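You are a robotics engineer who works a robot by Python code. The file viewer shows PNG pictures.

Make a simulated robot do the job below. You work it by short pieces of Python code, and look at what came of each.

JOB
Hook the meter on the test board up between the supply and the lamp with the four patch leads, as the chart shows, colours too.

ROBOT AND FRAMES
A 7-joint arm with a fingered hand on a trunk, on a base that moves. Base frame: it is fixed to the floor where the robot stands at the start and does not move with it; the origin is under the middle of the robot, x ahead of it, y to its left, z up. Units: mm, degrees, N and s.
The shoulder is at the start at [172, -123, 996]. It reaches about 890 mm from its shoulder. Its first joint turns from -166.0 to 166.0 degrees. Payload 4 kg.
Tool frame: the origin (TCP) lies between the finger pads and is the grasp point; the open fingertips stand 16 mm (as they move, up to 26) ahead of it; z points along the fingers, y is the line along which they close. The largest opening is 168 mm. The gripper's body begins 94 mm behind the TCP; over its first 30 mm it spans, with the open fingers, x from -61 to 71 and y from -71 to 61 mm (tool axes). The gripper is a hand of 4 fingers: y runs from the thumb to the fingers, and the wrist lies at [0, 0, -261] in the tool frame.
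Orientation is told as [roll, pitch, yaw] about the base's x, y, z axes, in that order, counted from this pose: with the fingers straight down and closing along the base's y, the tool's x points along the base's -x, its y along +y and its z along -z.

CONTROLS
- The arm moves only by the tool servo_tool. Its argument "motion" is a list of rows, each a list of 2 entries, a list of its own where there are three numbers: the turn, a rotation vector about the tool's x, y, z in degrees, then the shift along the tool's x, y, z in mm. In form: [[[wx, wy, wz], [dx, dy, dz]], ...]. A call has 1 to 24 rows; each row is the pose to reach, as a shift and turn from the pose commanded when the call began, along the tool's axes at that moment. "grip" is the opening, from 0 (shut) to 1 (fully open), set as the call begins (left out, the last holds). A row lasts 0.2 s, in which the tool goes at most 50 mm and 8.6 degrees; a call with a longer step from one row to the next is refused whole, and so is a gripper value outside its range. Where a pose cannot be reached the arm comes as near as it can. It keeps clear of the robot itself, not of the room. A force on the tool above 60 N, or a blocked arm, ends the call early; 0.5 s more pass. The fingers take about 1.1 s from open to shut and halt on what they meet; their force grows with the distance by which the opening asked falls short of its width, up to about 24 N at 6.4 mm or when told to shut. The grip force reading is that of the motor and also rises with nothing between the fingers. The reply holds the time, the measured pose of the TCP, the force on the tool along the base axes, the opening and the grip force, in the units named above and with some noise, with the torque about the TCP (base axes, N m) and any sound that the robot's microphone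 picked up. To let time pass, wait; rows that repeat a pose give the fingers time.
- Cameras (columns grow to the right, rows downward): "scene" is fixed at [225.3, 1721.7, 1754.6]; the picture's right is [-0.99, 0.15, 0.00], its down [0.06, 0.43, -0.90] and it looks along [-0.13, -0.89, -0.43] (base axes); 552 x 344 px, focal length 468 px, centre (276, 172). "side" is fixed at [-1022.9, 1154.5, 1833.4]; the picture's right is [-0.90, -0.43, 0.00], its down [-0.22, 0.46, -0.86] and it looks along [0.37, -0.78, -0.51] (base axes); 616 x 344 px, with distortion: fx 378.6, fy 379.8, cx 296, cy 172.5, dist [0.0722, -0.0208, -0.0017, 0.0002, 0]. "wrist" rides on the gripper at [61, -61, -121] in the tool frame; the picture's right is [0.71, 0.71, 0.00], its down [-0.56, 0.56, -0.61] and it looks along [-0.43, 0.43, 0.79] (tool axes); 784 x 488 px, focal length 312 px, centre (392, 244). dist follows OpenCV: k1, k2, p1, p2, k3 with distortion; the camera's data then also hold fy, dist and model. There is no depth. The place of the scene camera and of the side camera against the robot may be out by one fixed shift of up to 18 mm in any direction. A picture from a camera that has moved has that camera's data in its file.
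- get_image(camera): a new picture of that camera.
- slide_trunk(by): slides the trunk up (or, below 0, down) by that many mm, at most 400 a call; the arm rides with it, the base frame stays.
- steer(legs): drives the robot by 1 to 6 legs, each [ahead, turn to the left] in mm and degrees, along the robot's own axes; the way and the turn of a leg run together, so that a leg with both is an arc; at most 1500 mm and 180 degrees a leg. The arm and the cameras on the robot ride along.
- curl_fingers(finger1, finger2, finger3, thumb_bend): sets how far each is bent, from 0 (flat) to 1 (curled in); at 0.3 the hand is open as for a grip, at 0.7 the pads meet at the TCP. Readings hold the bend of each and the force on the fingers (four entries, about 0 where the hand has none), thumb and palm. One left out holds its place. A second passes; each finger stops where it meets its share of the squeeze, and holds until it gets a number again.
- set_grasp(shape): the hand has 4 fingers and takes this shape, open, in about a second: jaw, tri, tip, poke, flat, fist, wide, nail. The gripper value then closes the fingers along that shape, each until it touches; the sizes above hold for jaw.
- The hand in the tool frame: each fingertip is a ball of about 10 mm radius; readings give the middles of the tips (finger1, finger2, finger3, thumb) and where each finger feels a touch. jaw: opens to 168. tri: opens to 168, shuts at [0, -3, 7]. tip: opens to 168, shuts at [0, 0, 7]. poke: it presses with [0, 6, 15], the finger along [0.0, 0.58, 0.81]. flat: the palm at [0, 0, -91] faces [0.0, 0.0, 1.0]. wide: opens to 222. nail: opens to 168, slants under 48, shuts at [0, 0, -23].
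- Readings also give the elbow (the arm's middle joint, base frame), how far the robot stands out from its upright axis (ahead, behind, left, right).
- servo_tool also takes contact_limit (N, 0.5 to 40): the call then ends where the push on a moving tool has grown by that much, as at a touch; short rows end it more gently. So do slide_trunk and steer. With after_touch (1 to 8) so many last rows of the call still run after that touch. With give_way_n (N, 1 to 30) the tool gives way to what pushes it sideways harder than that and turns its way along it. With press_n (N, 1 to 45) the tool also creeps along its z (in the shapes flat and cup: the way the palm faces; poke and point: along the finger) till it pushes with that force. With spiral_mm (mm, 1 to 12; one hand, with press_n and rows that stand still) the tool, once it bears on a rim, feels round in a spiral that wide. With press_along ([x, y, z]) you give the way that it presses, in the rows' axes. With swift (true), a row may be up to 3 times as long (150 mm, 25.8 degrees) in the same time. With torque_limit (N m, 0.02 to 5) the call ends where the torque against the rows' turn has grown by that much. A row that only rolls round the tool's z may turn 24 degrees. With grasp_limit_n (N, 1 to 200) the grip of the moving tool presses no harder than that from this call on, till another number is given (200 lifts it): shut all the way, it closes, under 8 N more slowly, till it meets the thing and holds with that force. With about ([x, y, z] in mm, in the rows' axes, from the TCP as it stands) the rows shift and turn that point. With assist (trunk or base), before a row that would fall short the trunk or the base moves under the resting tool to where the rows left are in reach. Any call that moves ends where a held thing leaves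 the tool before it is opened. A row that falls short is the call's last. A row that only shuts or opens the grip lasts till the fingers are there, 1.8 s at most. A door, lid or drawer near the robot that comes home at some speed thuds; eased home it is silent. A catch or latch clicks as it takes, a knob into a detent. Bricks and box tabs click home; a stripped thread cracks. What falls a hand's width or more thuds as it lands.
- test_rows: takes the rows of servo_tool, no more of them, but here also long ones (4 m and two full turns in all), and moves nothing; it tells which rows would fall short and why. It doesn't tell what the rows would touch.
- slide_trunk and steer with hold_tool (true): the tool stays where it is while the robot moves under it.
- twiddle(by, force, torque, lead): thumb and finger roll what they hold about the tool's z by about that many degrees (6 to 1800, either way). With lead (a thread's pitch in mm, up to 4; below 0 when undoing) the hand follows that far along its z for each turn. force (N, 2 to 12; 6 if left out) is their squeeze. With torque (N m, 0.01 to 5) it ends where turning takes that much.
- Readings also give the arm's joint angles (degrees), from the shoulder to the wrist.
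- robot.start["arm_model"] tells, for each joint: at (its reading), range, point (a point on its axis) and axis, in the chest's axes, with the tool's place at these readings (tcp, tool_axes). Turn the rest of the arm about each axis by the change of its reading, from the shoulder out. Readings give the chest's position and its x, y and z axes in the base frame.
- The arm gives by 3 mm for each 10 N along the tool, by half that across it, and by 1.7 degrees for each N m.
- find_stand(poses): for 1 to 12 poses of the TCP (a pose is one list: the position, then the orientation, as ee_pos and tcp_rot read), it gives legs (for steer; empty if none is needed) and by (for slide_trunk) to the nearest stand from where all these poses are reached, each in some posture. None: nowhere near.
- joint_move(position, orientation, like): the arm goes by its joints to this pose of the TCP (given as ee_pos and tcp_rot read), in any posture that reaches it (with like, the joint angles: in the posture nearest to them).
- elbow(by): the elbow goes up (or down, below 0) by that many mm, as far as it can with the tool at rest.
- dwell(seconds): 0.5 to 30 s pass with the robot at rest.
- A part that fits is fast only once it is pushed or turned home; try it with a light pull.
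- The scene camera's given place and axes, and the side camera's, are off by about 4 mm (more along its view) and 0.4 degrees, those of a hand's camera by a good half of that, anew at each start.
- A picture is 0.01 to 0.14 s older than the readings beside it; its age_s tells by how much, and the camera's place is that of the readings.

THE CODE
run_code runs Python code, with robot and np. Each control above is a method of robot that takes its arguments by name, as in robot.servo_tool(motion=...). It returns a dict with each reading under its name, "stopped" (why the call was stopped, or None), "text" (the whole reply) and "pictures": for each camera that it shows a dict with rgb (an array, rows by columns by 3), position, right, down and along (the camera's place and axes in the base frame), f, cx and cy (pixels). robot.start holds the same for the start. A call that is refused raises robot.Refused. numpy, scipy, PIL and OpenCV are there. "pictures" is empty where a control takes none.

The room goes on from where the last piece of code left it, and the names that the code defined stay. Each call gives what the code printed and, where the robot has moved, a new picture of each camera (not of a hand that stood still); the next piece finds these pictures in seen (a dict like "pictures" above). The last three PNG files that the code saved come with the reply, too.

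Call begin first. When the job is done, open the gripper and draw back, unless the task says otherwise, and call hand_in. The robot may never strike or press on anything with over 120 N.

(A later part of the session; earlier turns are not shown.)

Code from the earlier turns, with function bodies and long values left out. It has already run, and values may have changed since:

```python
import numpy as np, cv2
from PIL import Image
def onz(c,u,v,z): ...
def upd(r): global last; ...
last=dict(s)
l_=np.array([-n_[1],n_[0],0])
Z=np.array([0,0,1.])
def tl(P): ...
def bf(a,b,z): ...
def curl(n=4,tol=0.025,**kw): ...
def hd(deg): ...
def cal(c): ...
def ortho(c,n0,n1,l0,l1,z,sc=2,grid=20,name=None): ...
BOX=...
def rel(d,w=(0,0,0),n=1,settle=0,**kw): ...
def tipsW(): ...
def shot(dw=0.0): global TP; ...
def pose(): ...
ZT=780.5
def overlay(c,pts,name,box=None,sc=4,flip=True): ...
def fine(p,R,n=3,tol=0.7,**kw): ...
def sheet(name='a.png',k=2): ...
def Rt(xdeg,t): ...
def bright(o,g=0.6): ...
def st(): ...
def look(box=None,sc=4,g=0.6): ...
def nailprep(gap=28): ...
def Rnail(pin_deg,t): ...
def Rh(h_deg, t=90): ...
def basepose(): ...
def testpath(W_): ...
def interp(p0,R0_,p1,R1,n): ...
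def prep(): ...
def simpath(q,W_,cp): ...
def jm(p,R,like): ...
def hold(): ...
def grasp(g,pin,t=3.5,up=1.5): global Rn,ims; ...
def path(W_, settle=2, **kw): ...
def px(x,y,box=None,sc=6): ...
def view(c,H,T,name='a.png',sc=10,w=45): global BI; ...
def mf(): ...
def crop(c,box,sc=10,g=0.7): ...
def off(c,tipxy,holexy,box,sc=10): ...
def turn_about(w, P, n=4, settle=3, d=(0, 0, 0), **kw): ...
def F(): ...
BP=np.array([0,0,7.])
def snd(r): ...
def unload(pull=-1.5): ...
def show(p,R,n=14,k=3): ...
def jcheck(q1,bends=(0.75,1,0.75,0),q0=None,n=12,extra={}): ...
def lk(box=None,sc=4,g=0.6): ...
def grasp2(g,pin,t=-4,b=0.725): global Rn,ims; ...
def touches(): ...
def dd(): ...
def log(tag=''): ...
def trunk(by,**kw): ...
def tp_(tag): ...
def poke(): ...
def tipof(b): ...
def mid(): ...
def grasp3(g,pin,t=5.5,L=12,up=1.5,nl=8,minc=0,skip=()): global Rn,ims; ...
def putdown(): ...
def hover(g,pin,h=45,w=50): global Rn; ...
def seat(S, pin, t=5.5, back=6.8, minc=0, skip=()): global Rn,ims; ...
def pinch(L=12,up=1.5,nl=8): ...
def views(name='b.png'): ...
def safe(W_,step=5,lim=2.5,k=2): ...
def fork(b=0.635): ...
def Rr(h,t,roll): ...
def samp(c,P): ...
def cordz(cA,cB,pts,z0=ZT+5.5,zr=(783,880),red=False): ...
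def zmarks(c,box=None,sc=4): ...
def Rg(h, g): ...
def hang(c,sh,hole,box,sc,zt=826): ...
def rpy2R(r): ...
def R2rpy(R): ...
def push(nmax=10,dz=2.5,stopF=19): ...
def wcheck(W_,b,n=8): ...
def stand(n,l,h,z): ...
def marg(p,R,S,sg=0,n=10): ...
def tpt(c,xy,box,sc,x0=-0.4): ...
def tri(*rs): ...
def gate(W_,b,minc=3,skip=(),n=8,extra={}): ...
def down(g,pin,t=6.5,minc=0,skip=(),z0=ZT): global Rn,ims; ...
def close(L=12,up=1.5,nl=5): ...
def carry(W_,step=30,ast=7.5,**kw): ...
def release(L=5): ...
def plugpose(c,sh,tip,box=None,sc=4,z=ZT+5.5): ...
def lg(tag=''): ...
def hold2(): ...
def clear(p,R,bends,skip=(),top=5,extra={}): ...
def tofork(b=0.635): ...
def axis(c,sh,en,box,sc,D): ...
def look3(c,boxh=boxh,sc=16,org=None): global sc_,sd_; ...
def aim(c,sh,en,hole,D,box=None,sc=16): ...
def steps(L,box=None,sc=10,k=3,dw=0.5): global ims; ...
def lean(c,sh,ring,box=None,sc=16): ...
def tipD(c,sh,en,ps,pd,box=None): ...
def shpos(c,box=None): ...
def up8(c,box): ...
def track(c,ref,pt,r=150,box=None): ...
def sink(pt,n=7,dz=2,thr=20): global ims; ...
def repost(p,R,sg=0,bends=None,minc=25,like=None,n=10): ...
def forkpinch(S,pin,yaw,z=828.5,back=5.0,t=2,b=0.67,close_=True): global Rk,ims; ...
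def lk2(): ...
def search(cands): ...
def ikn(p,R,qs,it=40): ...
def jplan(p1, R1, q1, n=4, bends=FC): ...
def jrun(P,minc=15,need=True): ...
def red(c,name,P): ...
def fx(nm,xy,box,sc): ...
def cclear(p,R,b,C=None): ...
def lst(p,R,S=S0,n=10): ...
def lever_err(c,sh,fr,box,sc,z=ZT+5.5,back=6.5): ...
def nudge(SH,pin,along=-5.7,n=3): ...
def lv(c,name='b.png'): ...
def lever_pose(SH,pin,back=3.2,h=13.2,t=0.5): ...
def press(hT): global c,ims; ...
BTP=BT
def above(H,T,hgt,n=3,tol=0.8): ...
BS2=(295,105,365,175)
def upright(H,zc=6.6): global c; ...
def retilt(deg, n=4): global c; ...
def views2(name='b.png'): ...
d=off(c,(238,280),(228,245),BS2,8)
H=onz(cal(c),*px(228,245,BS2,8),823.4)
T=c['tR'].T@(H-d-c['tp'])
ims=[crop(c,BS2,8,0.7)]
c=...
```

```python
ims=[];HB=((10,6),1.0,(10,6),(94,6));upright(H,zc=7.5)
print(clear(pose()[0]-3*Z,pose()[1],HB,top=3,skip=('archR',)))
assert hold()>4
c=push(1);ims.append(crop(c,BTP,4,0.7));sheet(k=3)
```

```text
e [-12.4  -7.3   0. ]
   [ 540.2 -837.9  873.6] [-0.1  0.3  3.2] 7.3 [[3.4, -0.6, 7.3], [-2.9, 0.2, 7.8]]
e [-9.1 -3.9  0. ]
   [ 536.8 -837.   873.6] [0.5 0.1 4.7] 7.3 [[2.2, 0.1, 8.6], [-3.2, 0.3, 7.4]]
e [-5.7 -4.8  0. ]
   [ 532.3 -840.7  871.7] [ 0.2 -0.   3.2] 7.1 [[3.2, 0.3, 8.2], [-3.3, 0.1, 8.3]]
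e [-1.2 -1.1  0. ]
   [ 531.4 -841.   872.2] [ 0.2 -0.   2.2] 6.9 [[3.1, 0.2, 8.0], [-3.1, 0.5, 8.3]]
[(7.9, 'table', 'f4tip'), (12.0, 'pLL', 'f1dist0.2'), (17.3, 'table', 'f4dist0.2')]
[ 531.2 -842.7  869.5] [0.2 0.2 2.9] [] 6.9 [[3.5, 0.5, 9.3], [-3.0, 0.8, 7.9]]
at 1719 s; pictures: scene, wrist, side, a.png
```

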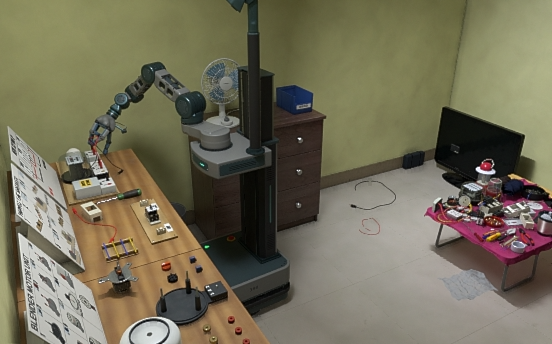

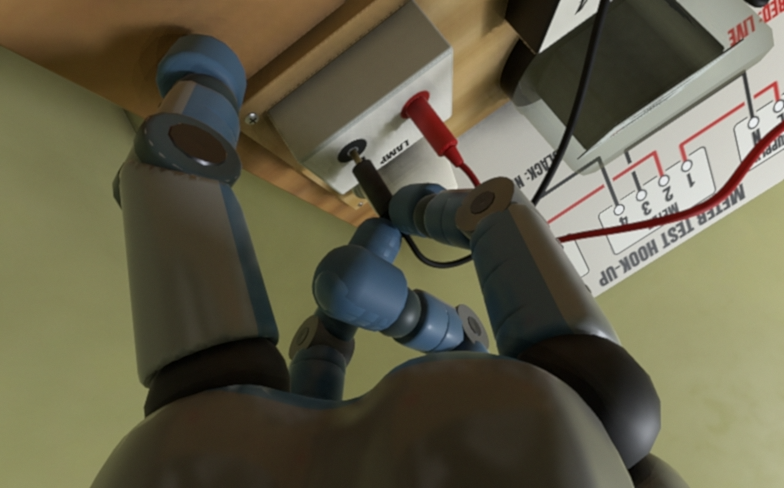

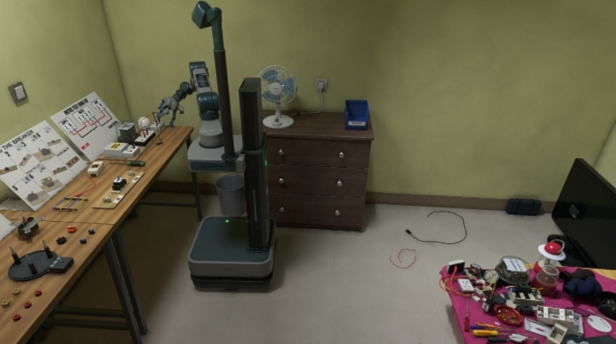

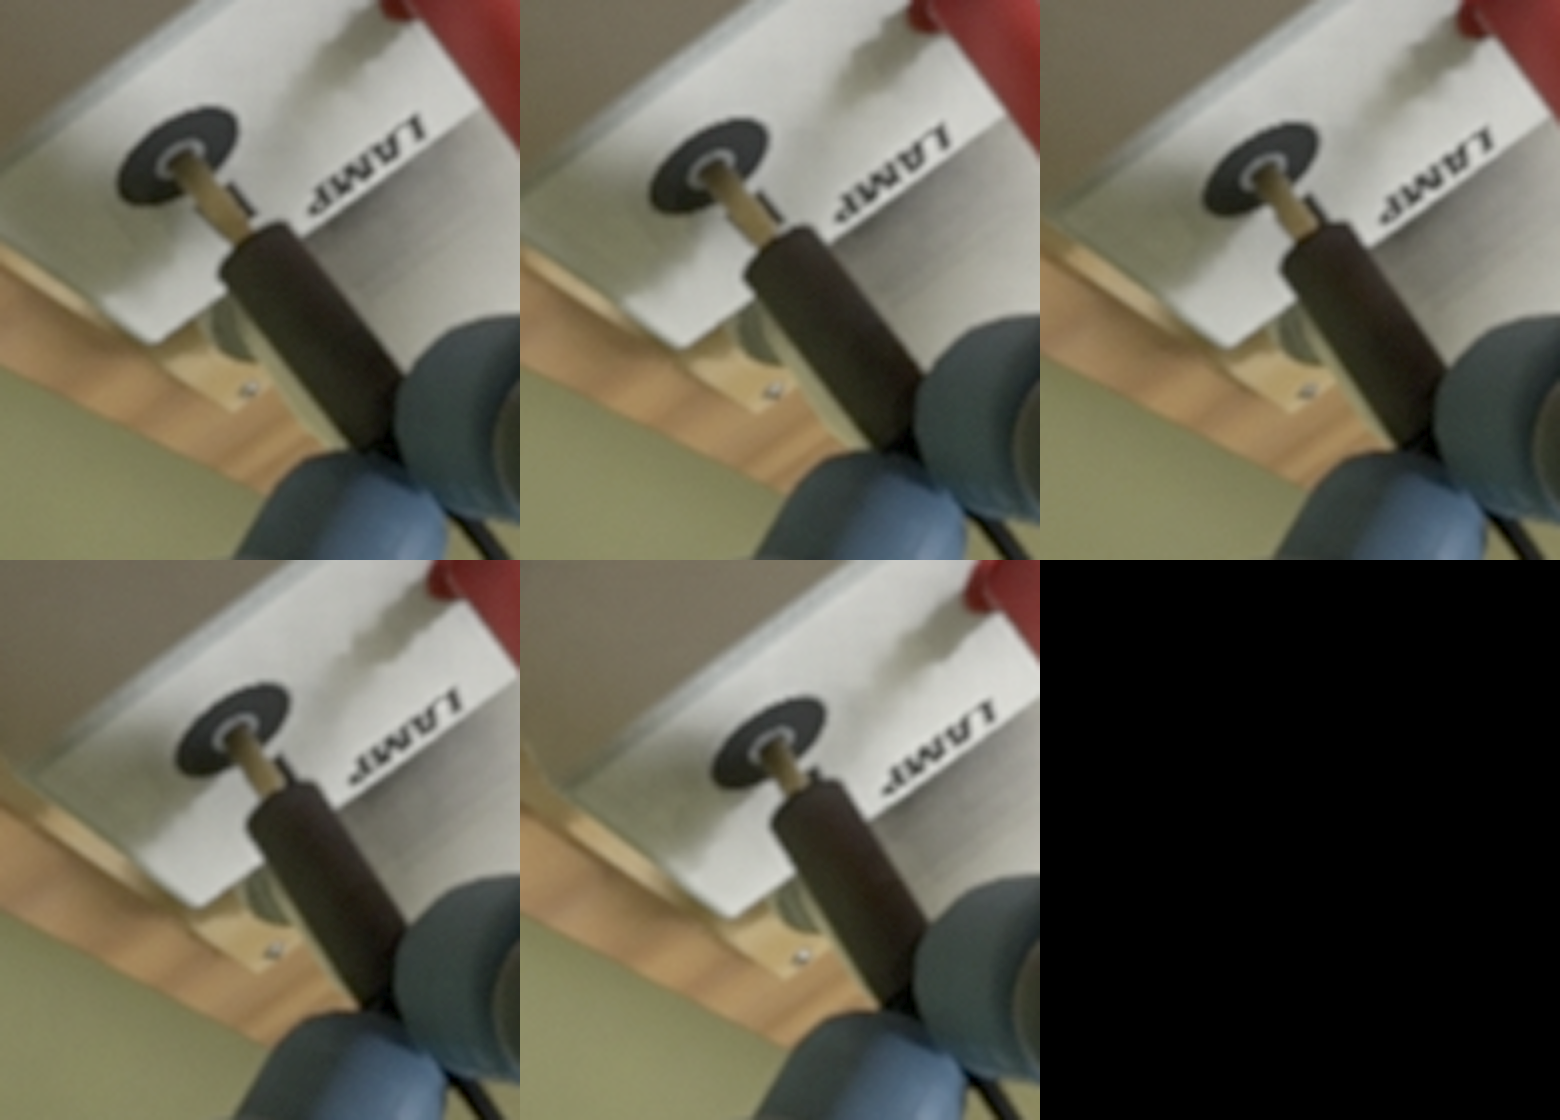

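```python
upd(robot.curl_fingers(thumb_bend=0.39));shot();HB2=((10,6),1.0,(10,6),(abs(last['fingertips'][3][1]),7));print(HB2)
cl=clear(pose()[0]-12*Z,pose()[1],HB2,top=3,skip=('archR',));print(cl);assert cl[0][0]>3
c=push(9);st();Image.fromarray(crop(c,BTP,6,0.7)).save('a.png')
```

```text
((10, 6), 1.0, (10, 6), (78.6, 7))
[(7.2, 'table', 'f4tip'), (11.2, 'board', 'f4tip'), (12.2, 'pLL', 'f1dist0.4')]
[ 531.  -841.7  866.2] [0.3 0.1 3.2] [] 7.0 [[3.3, -0.6, 9.7], [-2.7, 0.5, 8.2]]
[ 530.5 -841.8  866.3] [-1.4  1.   6.8] [] 7.6 [[3.7, -1.0, 8.9], [-2.5, 1.0, 8.1]]
[ 530.6 -842.4  864. ] [-0.8  0.3  9.8] [] 8.4 [[4.6, -1.4, 9.3], [-3.5, 0.8, 8.0]]
[ 530.8 -842.5  864.2] [-1.5  1.9 12.3] [] 8.3 [[4.3, -0.3, 9.6], [-2.8, 1.5, 8.8]]
[ 528.9 -841.6  859.6] [-0.6  0.8  9.6] ['heard: snap'] 8.1 [[4.3, -1.0, 9.0], [-3.0, 0.9, 9.0]]
[ 528.5 -841.9  858.7] [-1.7  1.1 12.6] [] 8.8 [[3.7, -0.4, 9.0], [-3.8, 0.8, 8.9]]
[ 529.7 -840.8  858.5] [-0.8  0.2 15.2] [] 10.9 [[4.5, -1.1, 9.3], [-4.1, -0.1, 9.3]]
[ 529.7 -840.9  857.1] [-1.6  1.3 20.7] [] 12.3 [[5.3, -1.8, 9.2], [-3.6, -1.3, 8.3]]
  tips [[8.2, 0.4, 6.2], [0.3, -23.7, -51.9], [-9.0, 0.1, 5.0], [-0.1, -75.3, 7.1]] ff [18.0, 0.0, 12.3, 0.1, 0.0] gf 15.0 F [-3.7, 1.4, 21.3] [-1.99, 0.58, 20.69] 
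  touch [[5.3, -1.8, 9.2], -, [-3.6, -1.3, 8.3], -]
at 1730 s; pictures: scene, wrist, side, a.png
```

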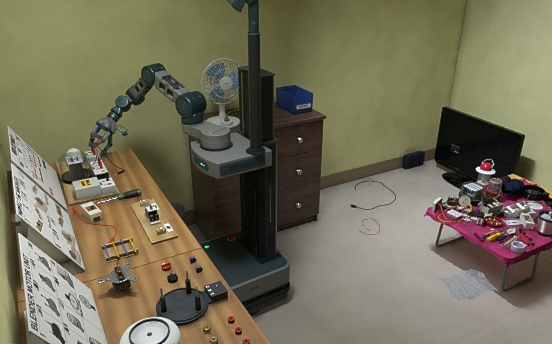

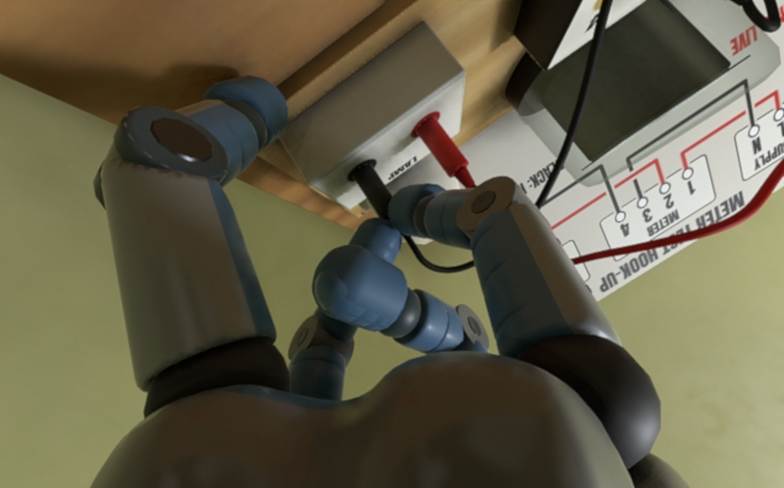

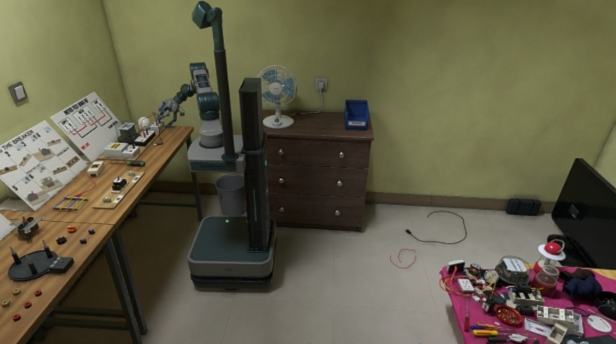

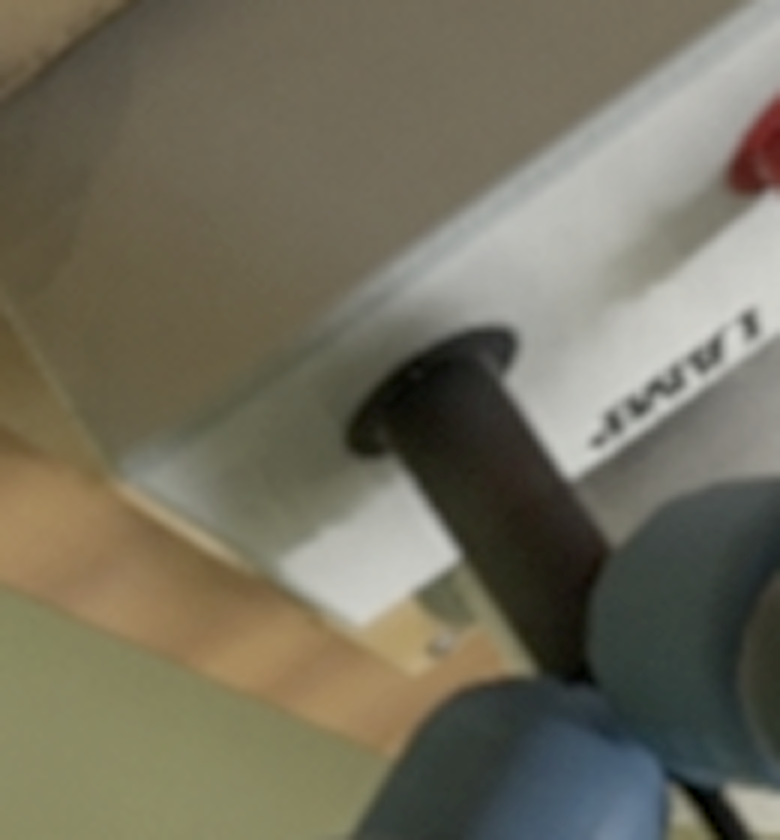

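```python
unload(pull=-1.0)
upd(robot.curl_fingers(finger1=0.655,finger3=0.655));c=shot();print(F())
p0,Rc=pose();ims=[];bk=-hd(20)
W=[(p0+bk*15+6*Z,Rc),(p0+bk*40+12*Z-5*l_,Rc),(p0+bk*80+20*Z-25*l_,Rc)];gate(W,((20,6),1.0,(20,6),(76,7)),skip=('archR',),minc=2)
for w in W:
    c=path([w],step=9,settle=3);print(F());ims.append(crop(c,(200,0,784,400),1,0.7))
    if np.linalg.norm(F())>2:break
sheet();views()
BOX['pLN']=(524,539,-848,-834,823,868)
```

```text
up [ 523.4 -844.5  861.6] [-1.8  1.7 13.7] [] 9.4
  up [ 523.3 -842.5  862.8] [-2.3  0.1  5.4] [] 7.8
  up [ 525.1 -842.1  863.2] [-2.7  0.1  1.2] [] 7.0
  up [ 525.  -842.1  863.3] [-1.  -0.  -0.1] [] 6.6
  up [ 524.9 -842.8  864.5] [-1.   0.8 -2.2] [] 5.7
[-0.2  0.1 -1.1]
(6.4, 'pLL', 'f1tip') (19.5, 'pLL', 'f1tip') (26.6, 'table', 'f4tip') every row is in reach
at [ 510.89 -848.58  870.8 ] err [ 1.07 -0.9  -1.42] 0.1 q [ 74.  -6.  54.  85. -55.  22. -54.] hold 0.0 chest 1085.2
[-0.4 -0.1  0.2]
at [ 485.08 -860.01  878.86] err [-1.26  1.22  0.63] 0.1 q [ 76.  -5.  54.  85. -57.  24. -55.] hold 0.0 chest 1085.2
[ 0.1  0.3 -0.4]
at [ 450.51 -895.64  883.8 ] err [ 1.77 -0.73 -2.43] 0.1 q [ 79.  -2.  57.  76. -62.  30. -53.] hold 0.0 chest 1085.2
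[-0.1 -0.   0.2]
at 1741 s; pictures: scene, wrist, side, a.png, b.png
```

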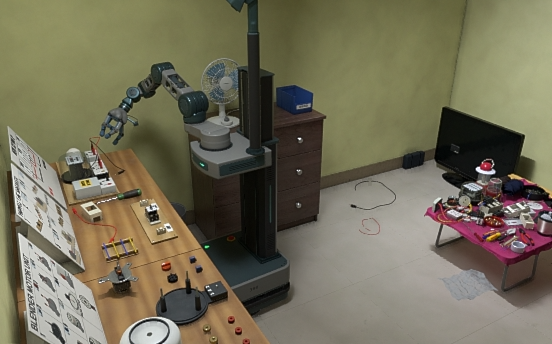

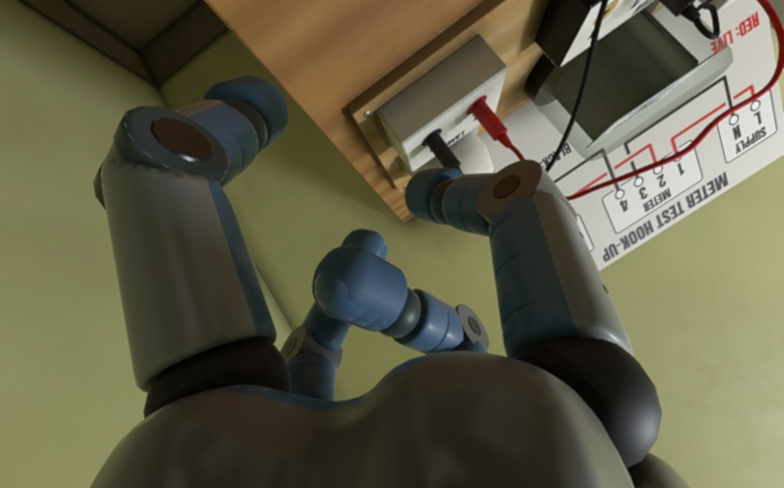

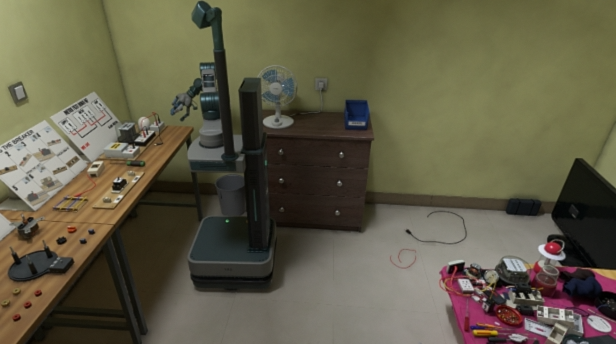

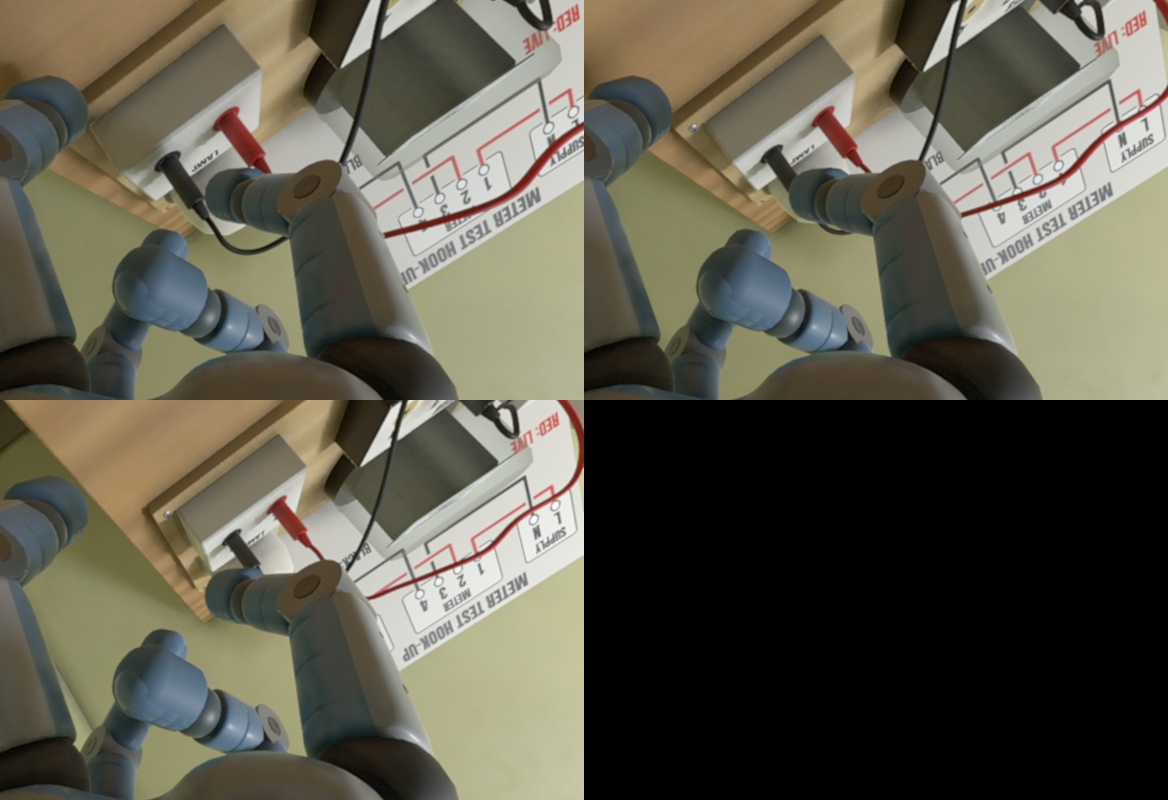

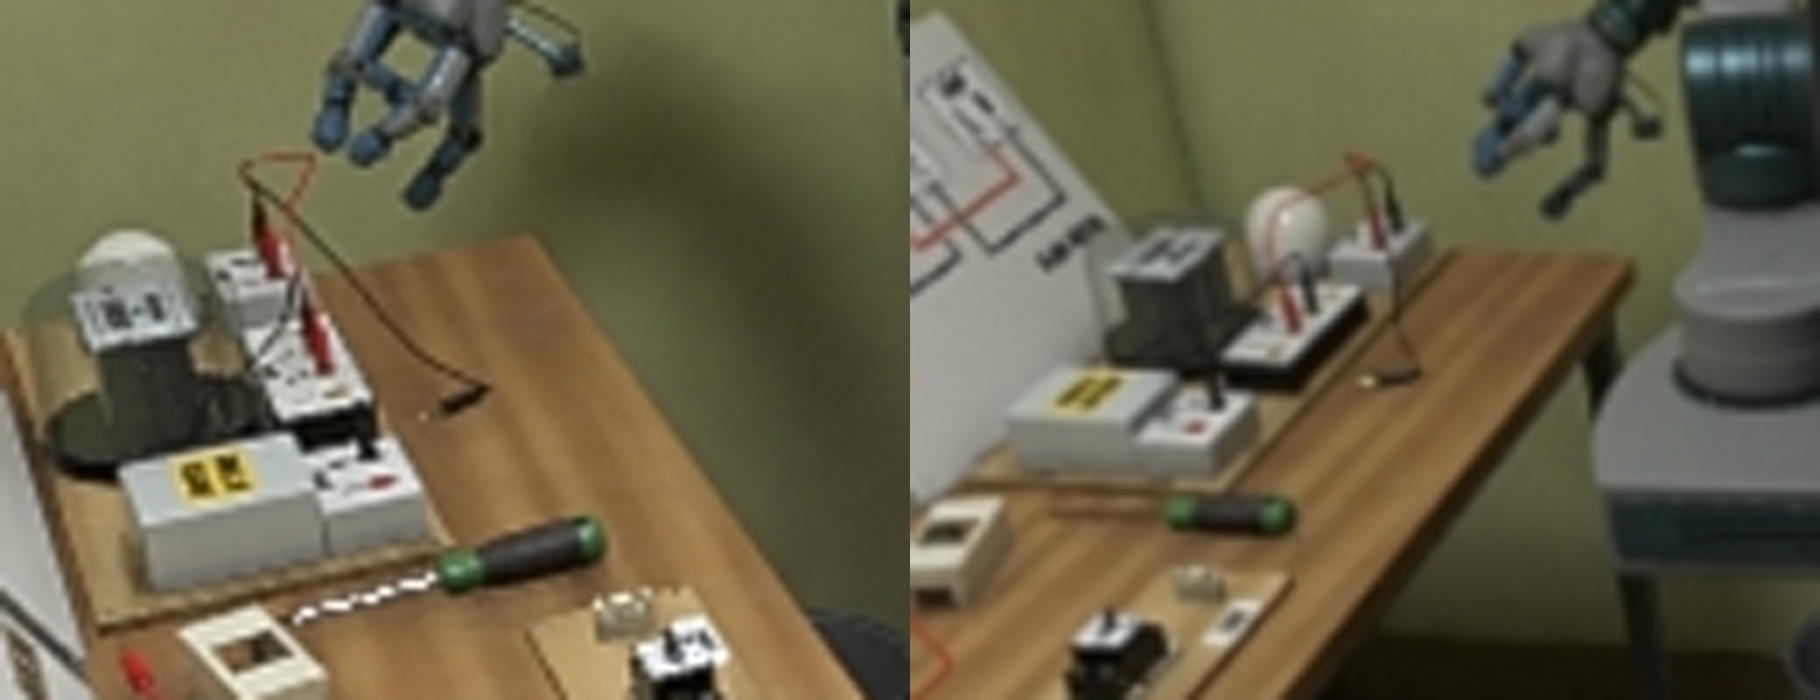

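```python
upd(robot.curl_fingers(thumb_bend=0.53,finger1=0.62,finger3=0.62));shot();LB=((25,7),1.0,(25,7),(46,7))
BOX['archB']=(440,545,-845,-690,790,905)
W=[(bf(440,-890,990),Rnail(10,-30)),(bf(440,-740,1010),Rnail(-40,-10)),(bf(420,-640,950),Rnail(-80,-5))]
gate(W,LB);cA=path(W);Image.fromarray(cA['rgb']).save('a.png')
W=[(bf(405,-590,930),Rnail(-135,0))];gate(W,LB);cB=path(W)
oa=ortho(cA,390,530,-730,-550,786,sc=4);ob=ortho(cB,390,530,-730,-550,786,sc=4)
Image.fromarray(bright(np.hstack([oa,ob]),0.7)).save('b.png')
```

```text
(9.2, 'archB', 'f1dist0.4') (64.7, 'archR', 'f1tip') (37.9, 'archR', 'f1dist0.6') every row is in reach
at [ 418.54 -642.63  953.54] err [-1.46 -2.63  3.54] 0.2 q [ 36.  -6.  -4. 129.   6.  52.  47.] hold 0.0 chest 1085.4
(40.1, 'archR', 'f1dist0.8') every row is in reach
at [ 403.97 -589.54  928.85] err [-1.03  0.46 -1.15] 0.4 q [ 26.   8.  -6. 137.  -0.  49. 104.] hold 0.1 chest 1085.5
at 1751 s; pictures: scene, wrist, side, a.png, b.png
```

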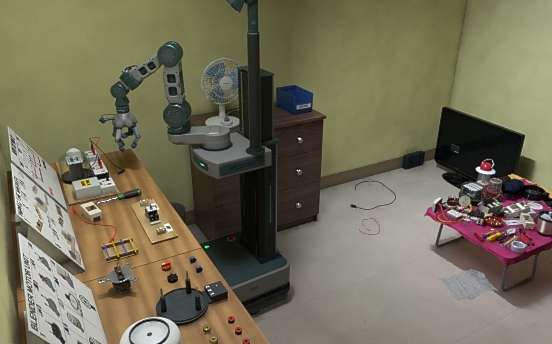

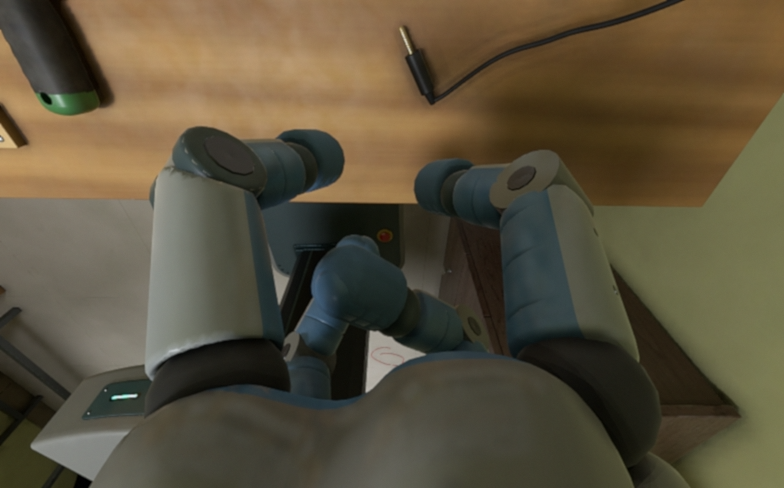

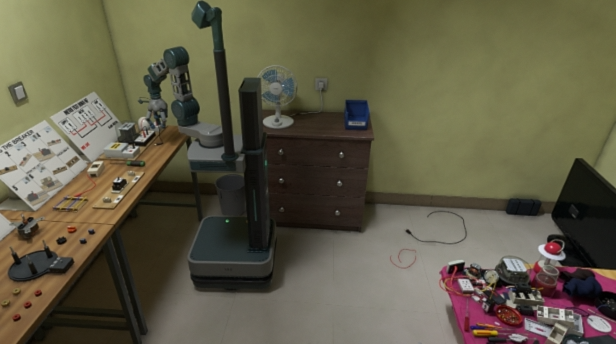

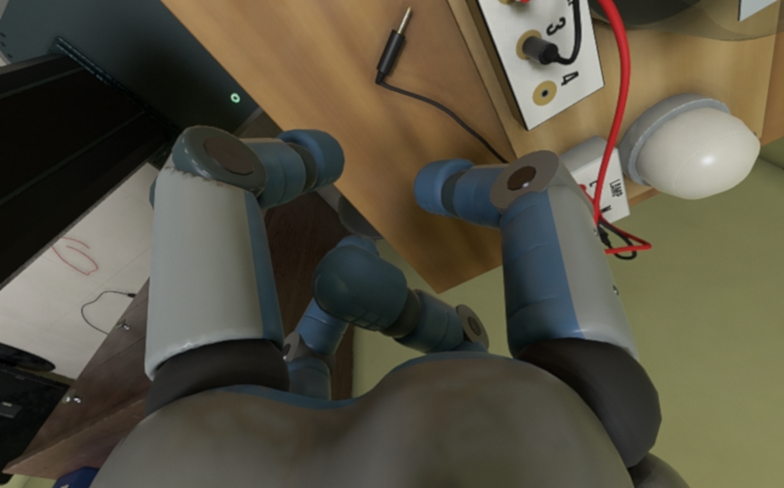

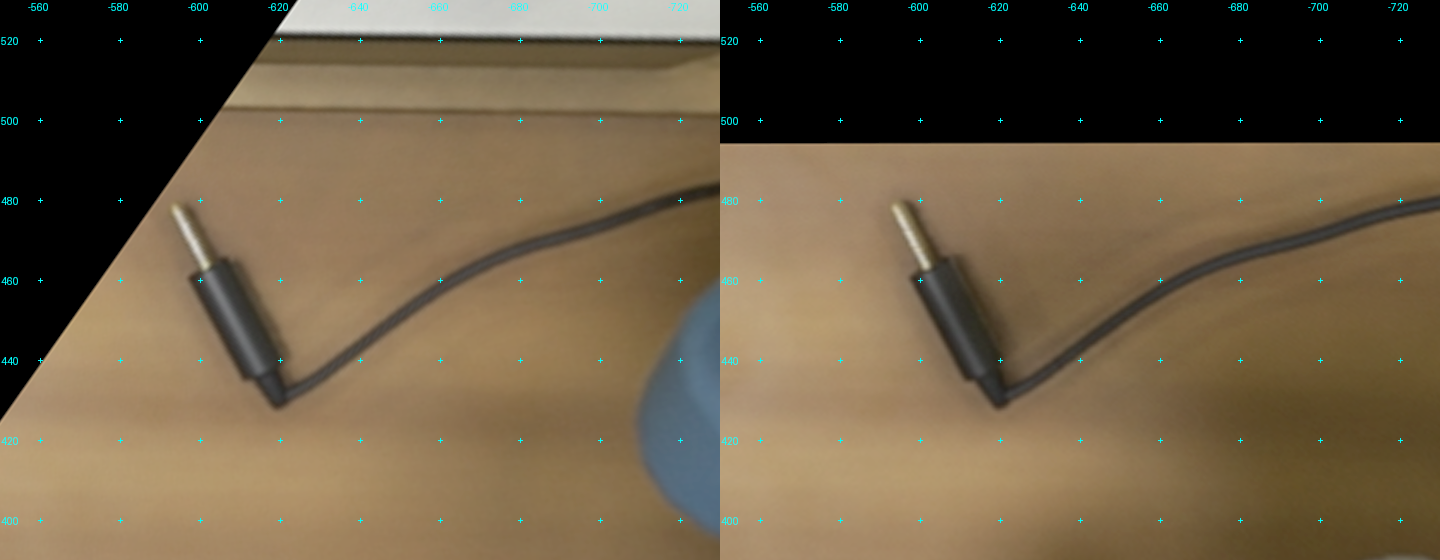

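```python
upd(robot.curl_fingers(thumb_bend=0.0,finger1=0.655,finger3=0.655));curl(thumb_bend=0.0);shot();SB=((19.5,7),1.0,(19.5,7),0.0)
Sw=bf(429.5,-620,0)
def swp(th,h=12.0,r=31):
    R=Rnail(th,0);return Sw+r*hd(th)+(ZT+h)*Z-R@np.array([0,0,6.5]),R
for th in(28,60,90,115):print(th,clear(*swp(th),SB,top=3,skip=('table',)))
W=[(bf(400,-570,960),Rnail(-80,0)),(bf(420,-570,960),Rnail(-25,0)),(bf(445,-600,930),Rnail(28,0)),swp(28,40)]
gate(W,SB,skip=('archB',));print(testpath(W+[swp(28),swp(70),swp(115)])[:200])
```

```text
fingers gap 112.9 bend [0.65, 1.0, 0.65, 0.04] tips [[20.4, 0.6, 7.5], [0.3, -23.7, -51.9], [-19.8, -0.5, 7.4], [0.1, -124.9, -14.0]] gf 0.0 [0.1, 0.0, 0.1, 0.0, 0.0, 0.0]
28 [(-10.1, 'archR', 'palm'), (16.3, 'metT', 'f2dist1.0'), (21.3, 'pM3', 'palm')]
60 [(2.0, 'archR', 'f3prox'), (15.2, 'metT', 'f3dist1.0'), (22.2, 'pM2', 'f3dist1.0')]
90 [(-1.9, 'archB', 'f4dist0.6'), (18.9, 'archR', 'palm'), (22.2, 'metT', 'f3dist1.0')]
115 [(-11.6, 'archB', 'f4dist0.4'), (30.9, 'archR', 'palm'), (31.5, 'board', 'f4tip')]
(52.4, 'archR', 'f1dist1.0') (68.3, 'archR', 'f2dist1.0') (28.8, 'archR', 'f3dist0.8') (-10.1, 'archR', 'palm') every row is in reach
Traceback (most recent call last):
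  File "code291", line 7, in <module>
    gate(W,SB,skip=('archB',));print(testpath(W+[swp(28),swp(70),swp(115)])[:200])
    ~~~~^^^^^^^^^^^^^^^^^^^^^^
  File "code162", line 15, in gate
    t=testpath(W_);print(t[:330]);assert ok and t.startswith('every row'),'gate'
                                         ^^^^^^^^^^^^^^^^^^^^^^^^^^^^^^^^
AssertionError: gate
at 1753 s; pictures: scene, wrist, side
```

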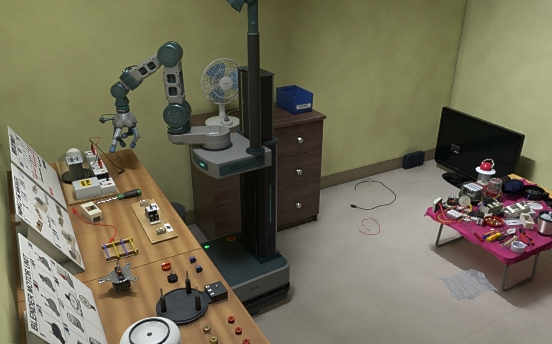

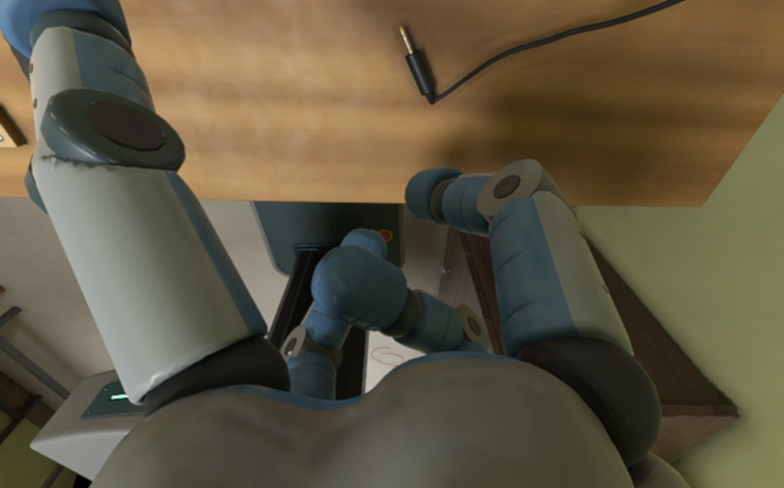

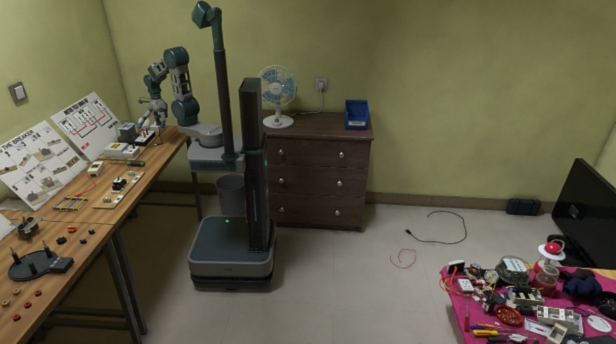

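```python
BOX['archR']=(530,560,-700,-610,863,945);BOX['archR2']=(505,555,-805,-700,885,945)
def swp(th,h=12.0,r=31,cap=85):
    R=Rnail(min(th,cap),0);return Sw+r*hd(th)+(ZT+h)*Z-R@np.array([0,0,6.5]),R
W=[(bf(400,-570,960),Rnail(-80,0)),(bf(420,-570,960),Rnail(-25,0)),(bf(445,-600,930),Rnail(28,0)),swp(28,30)]
gate(W,SB,skip=('archB',));print(testpath(W+[swp(28),swp(70),swp(115)])[:200])
c=path(W);print(F());Image.fromarray(crop(c,(300,140,520,340),4,0.6)).save('a.png')
```

```text
(74.2, 'archR', 'f1dist1.0') (84.7, 'archR', 'f2dist1.0') (51.1, 'archR', 'f2dist1.0') (11.3, 'archR', 'palm') every row is in reach
would fall short: row 6, 7 (row 6: joint 7 at its end (1 is at the shoulder); short by 5.0 mm and 70.0 degrees; another posture of the arm reaches the last pose; with assist the robot looks for a plac
at [ 458.46 -602.58  818.71] err [1.58 2.87 1.71] 0.5 q [ 47. -28.  25. 126.   0.  30. -45.] hold 0.0 chest 1085.5
[ 0.2 -0.2 -0.4]
at 1762 s; pictures: scene, wrist, side, a.png
```

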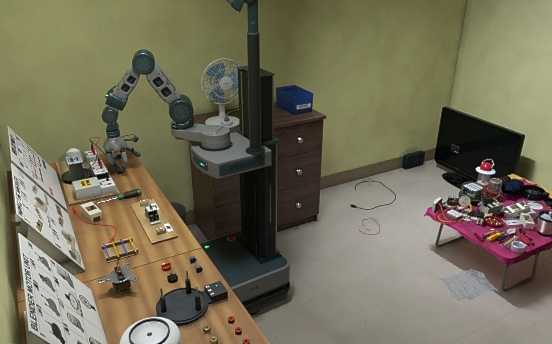

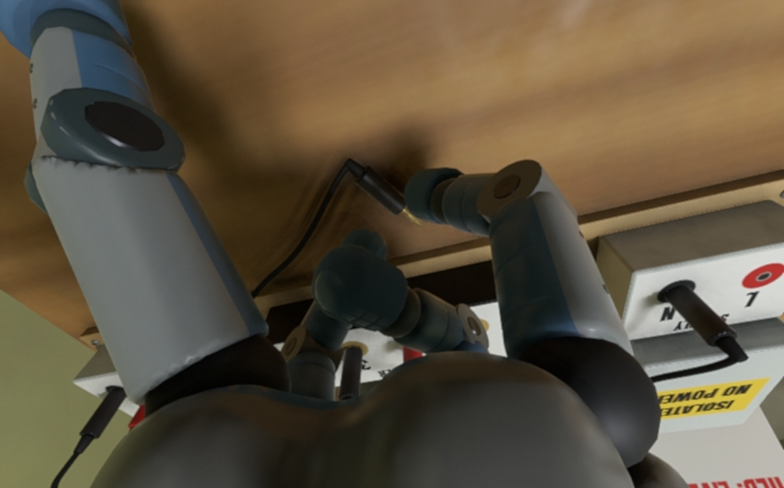

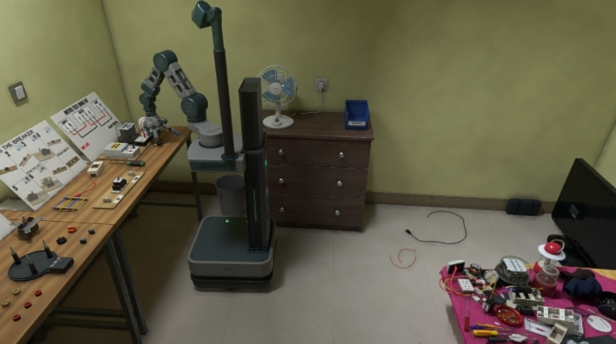

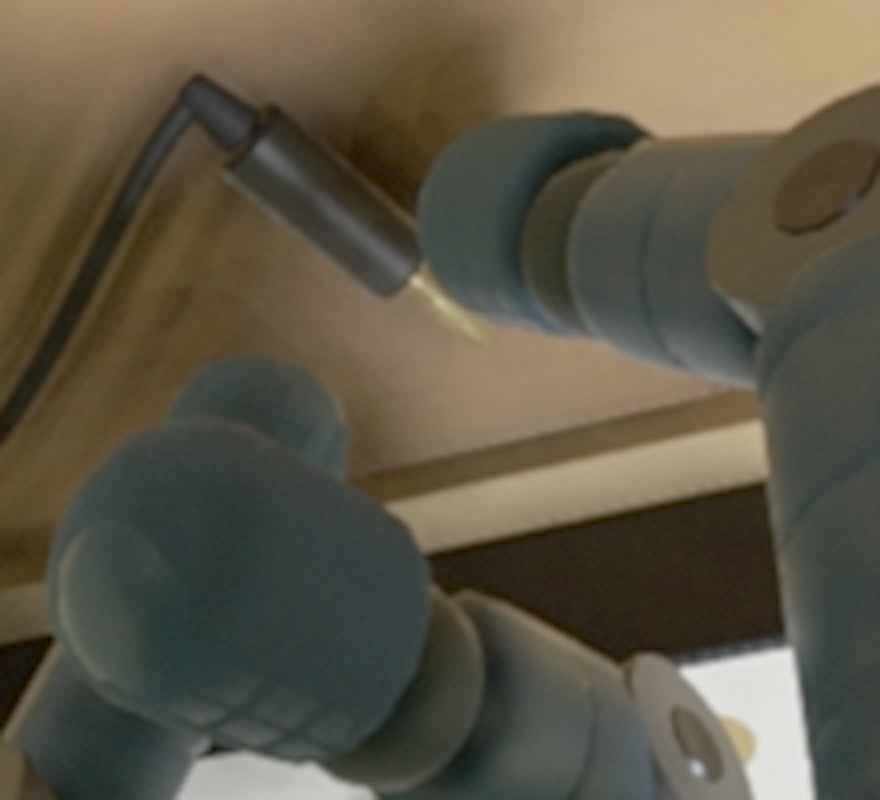

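```python
W=[swp(th,12.5) for th in(45,62,80,97,115)];gate([swp(28,12.5)]+W,SB,skip=('archB',),minc=1.5)
fine(*swp(28,22),tol=1.2,n=2);c=shot();h=(c['tp']+c['tR']@np.array([0,0,7.4]))[2]-ZT;r=trunk(12.3-h,contact_limit=2);print(r['stopped'],F());shot();ims=[]
assert not r['stopped']
for w in W:
    c=path([w],step=5,settle=2);print(F(),last['finger forces'][:3]);ims.append(crop(c,(290,120,510,320),2,0.6))
    if np.linalg.norm(F())>2.5:break
sheet(k=3)
```

```text
(2.5, 'table', 'f1tip') (2.5, 'table', 'f1tip') (2.5, 'table', 'f1tip') (2.5, 'table', 'f1tip') (2.5, 'table', 'f1tip') (2.5, 'table', 'f1tip') every row is in reach
at [ 458.12 -605.8   808.24] err [ 1.25 -0.36 -0.76] F [0.1, -0.2, -0.2] q [ 48. -28.  26. 126.   0.  28. -46.] 
None [-0.3  0.   0.3]
at [ 450.48 -597.29  800.97] err [-0.94  0.79  1.47] 0.5 q [ 52. -34.  26. 126.  -0.  28. -60.] hold 0.1 chest 1078.9
[0.2 0.3 0.5] [0.1, 0.1, 0.2]
at [ 443.79 -593.08  796.85] err [-0.26 -0.45 -2.65] 0.2 q [ 54. -38.  26. 127.   0.  27. -75.] hold 0.0 chest 1078.9
[-0.  -0.1  0. ] [0.0, 0.1, 0.1]
at [ 435.28 -589.43  800.73] err [0.39 0.04 1.23] 0.4 q [ 56. -42.  24. 129.   0.  26. -92.] hold 0.0 chest 1078.9
[-0.2 -0.1 -0.1] [0.0, 0.0, 0.0]
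at [ 424.53 -587.2   799.28] err [-1.19  2.03 -0.22] 0.3 q [ 57. -43.  24. 130.  -0.  26. -97.] hold 0.1 chest 1079.0
[ 0.4 -0.5  0.7] [0.1, 0.1, 1.2]
at [ 417.49 -594.03  799.3 ] err [ 1.09 -2.12 -0.2 ] 0.4 q [ 58. -43.  23. 132.   0.  25. -98.] hold 0.0 chest 1078.9
[-0.5 -0.6  0.3] [0.1, 0.0, 0.0]
at 1771 s; pictures: scene, wrist, side, a.png
```

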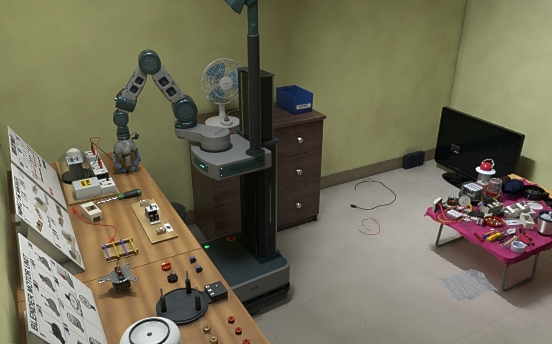

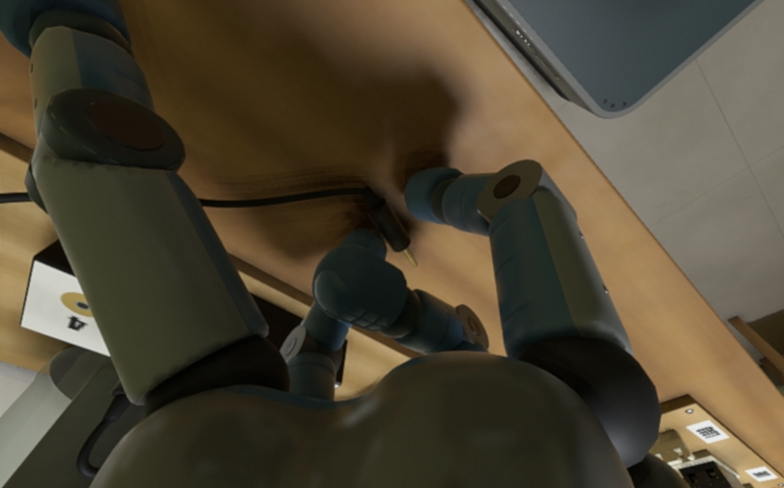

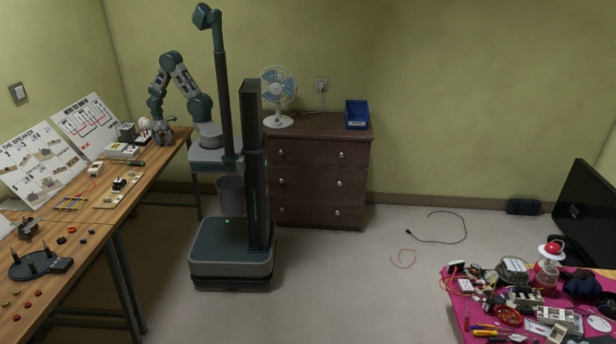

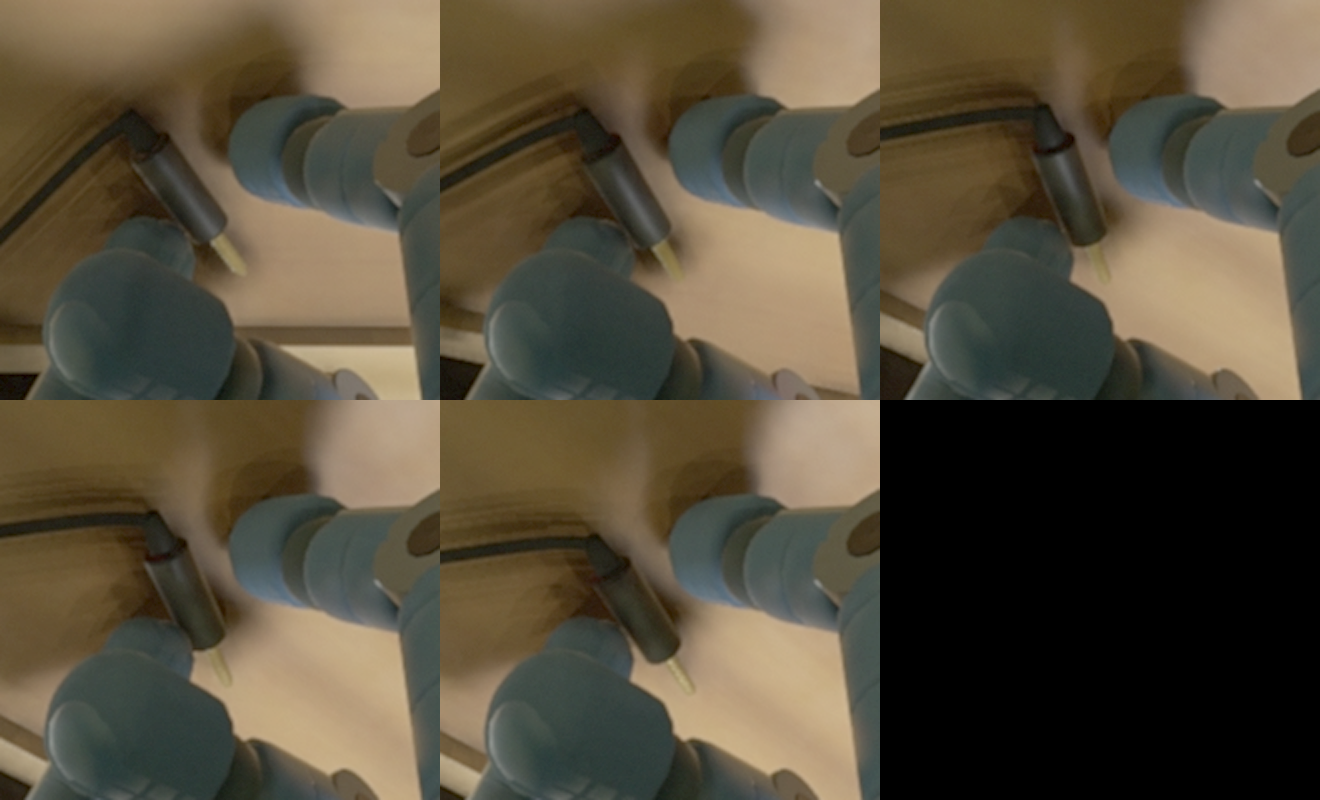

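```python
trunk(14);c=shot();Image.fromarray(bright(ortho(c,380,490,-680,-540,786,sc=7),0.55)).save('a.png')
```

```text
at 1771 s; pictures: scene, wrist, side, a.png
```

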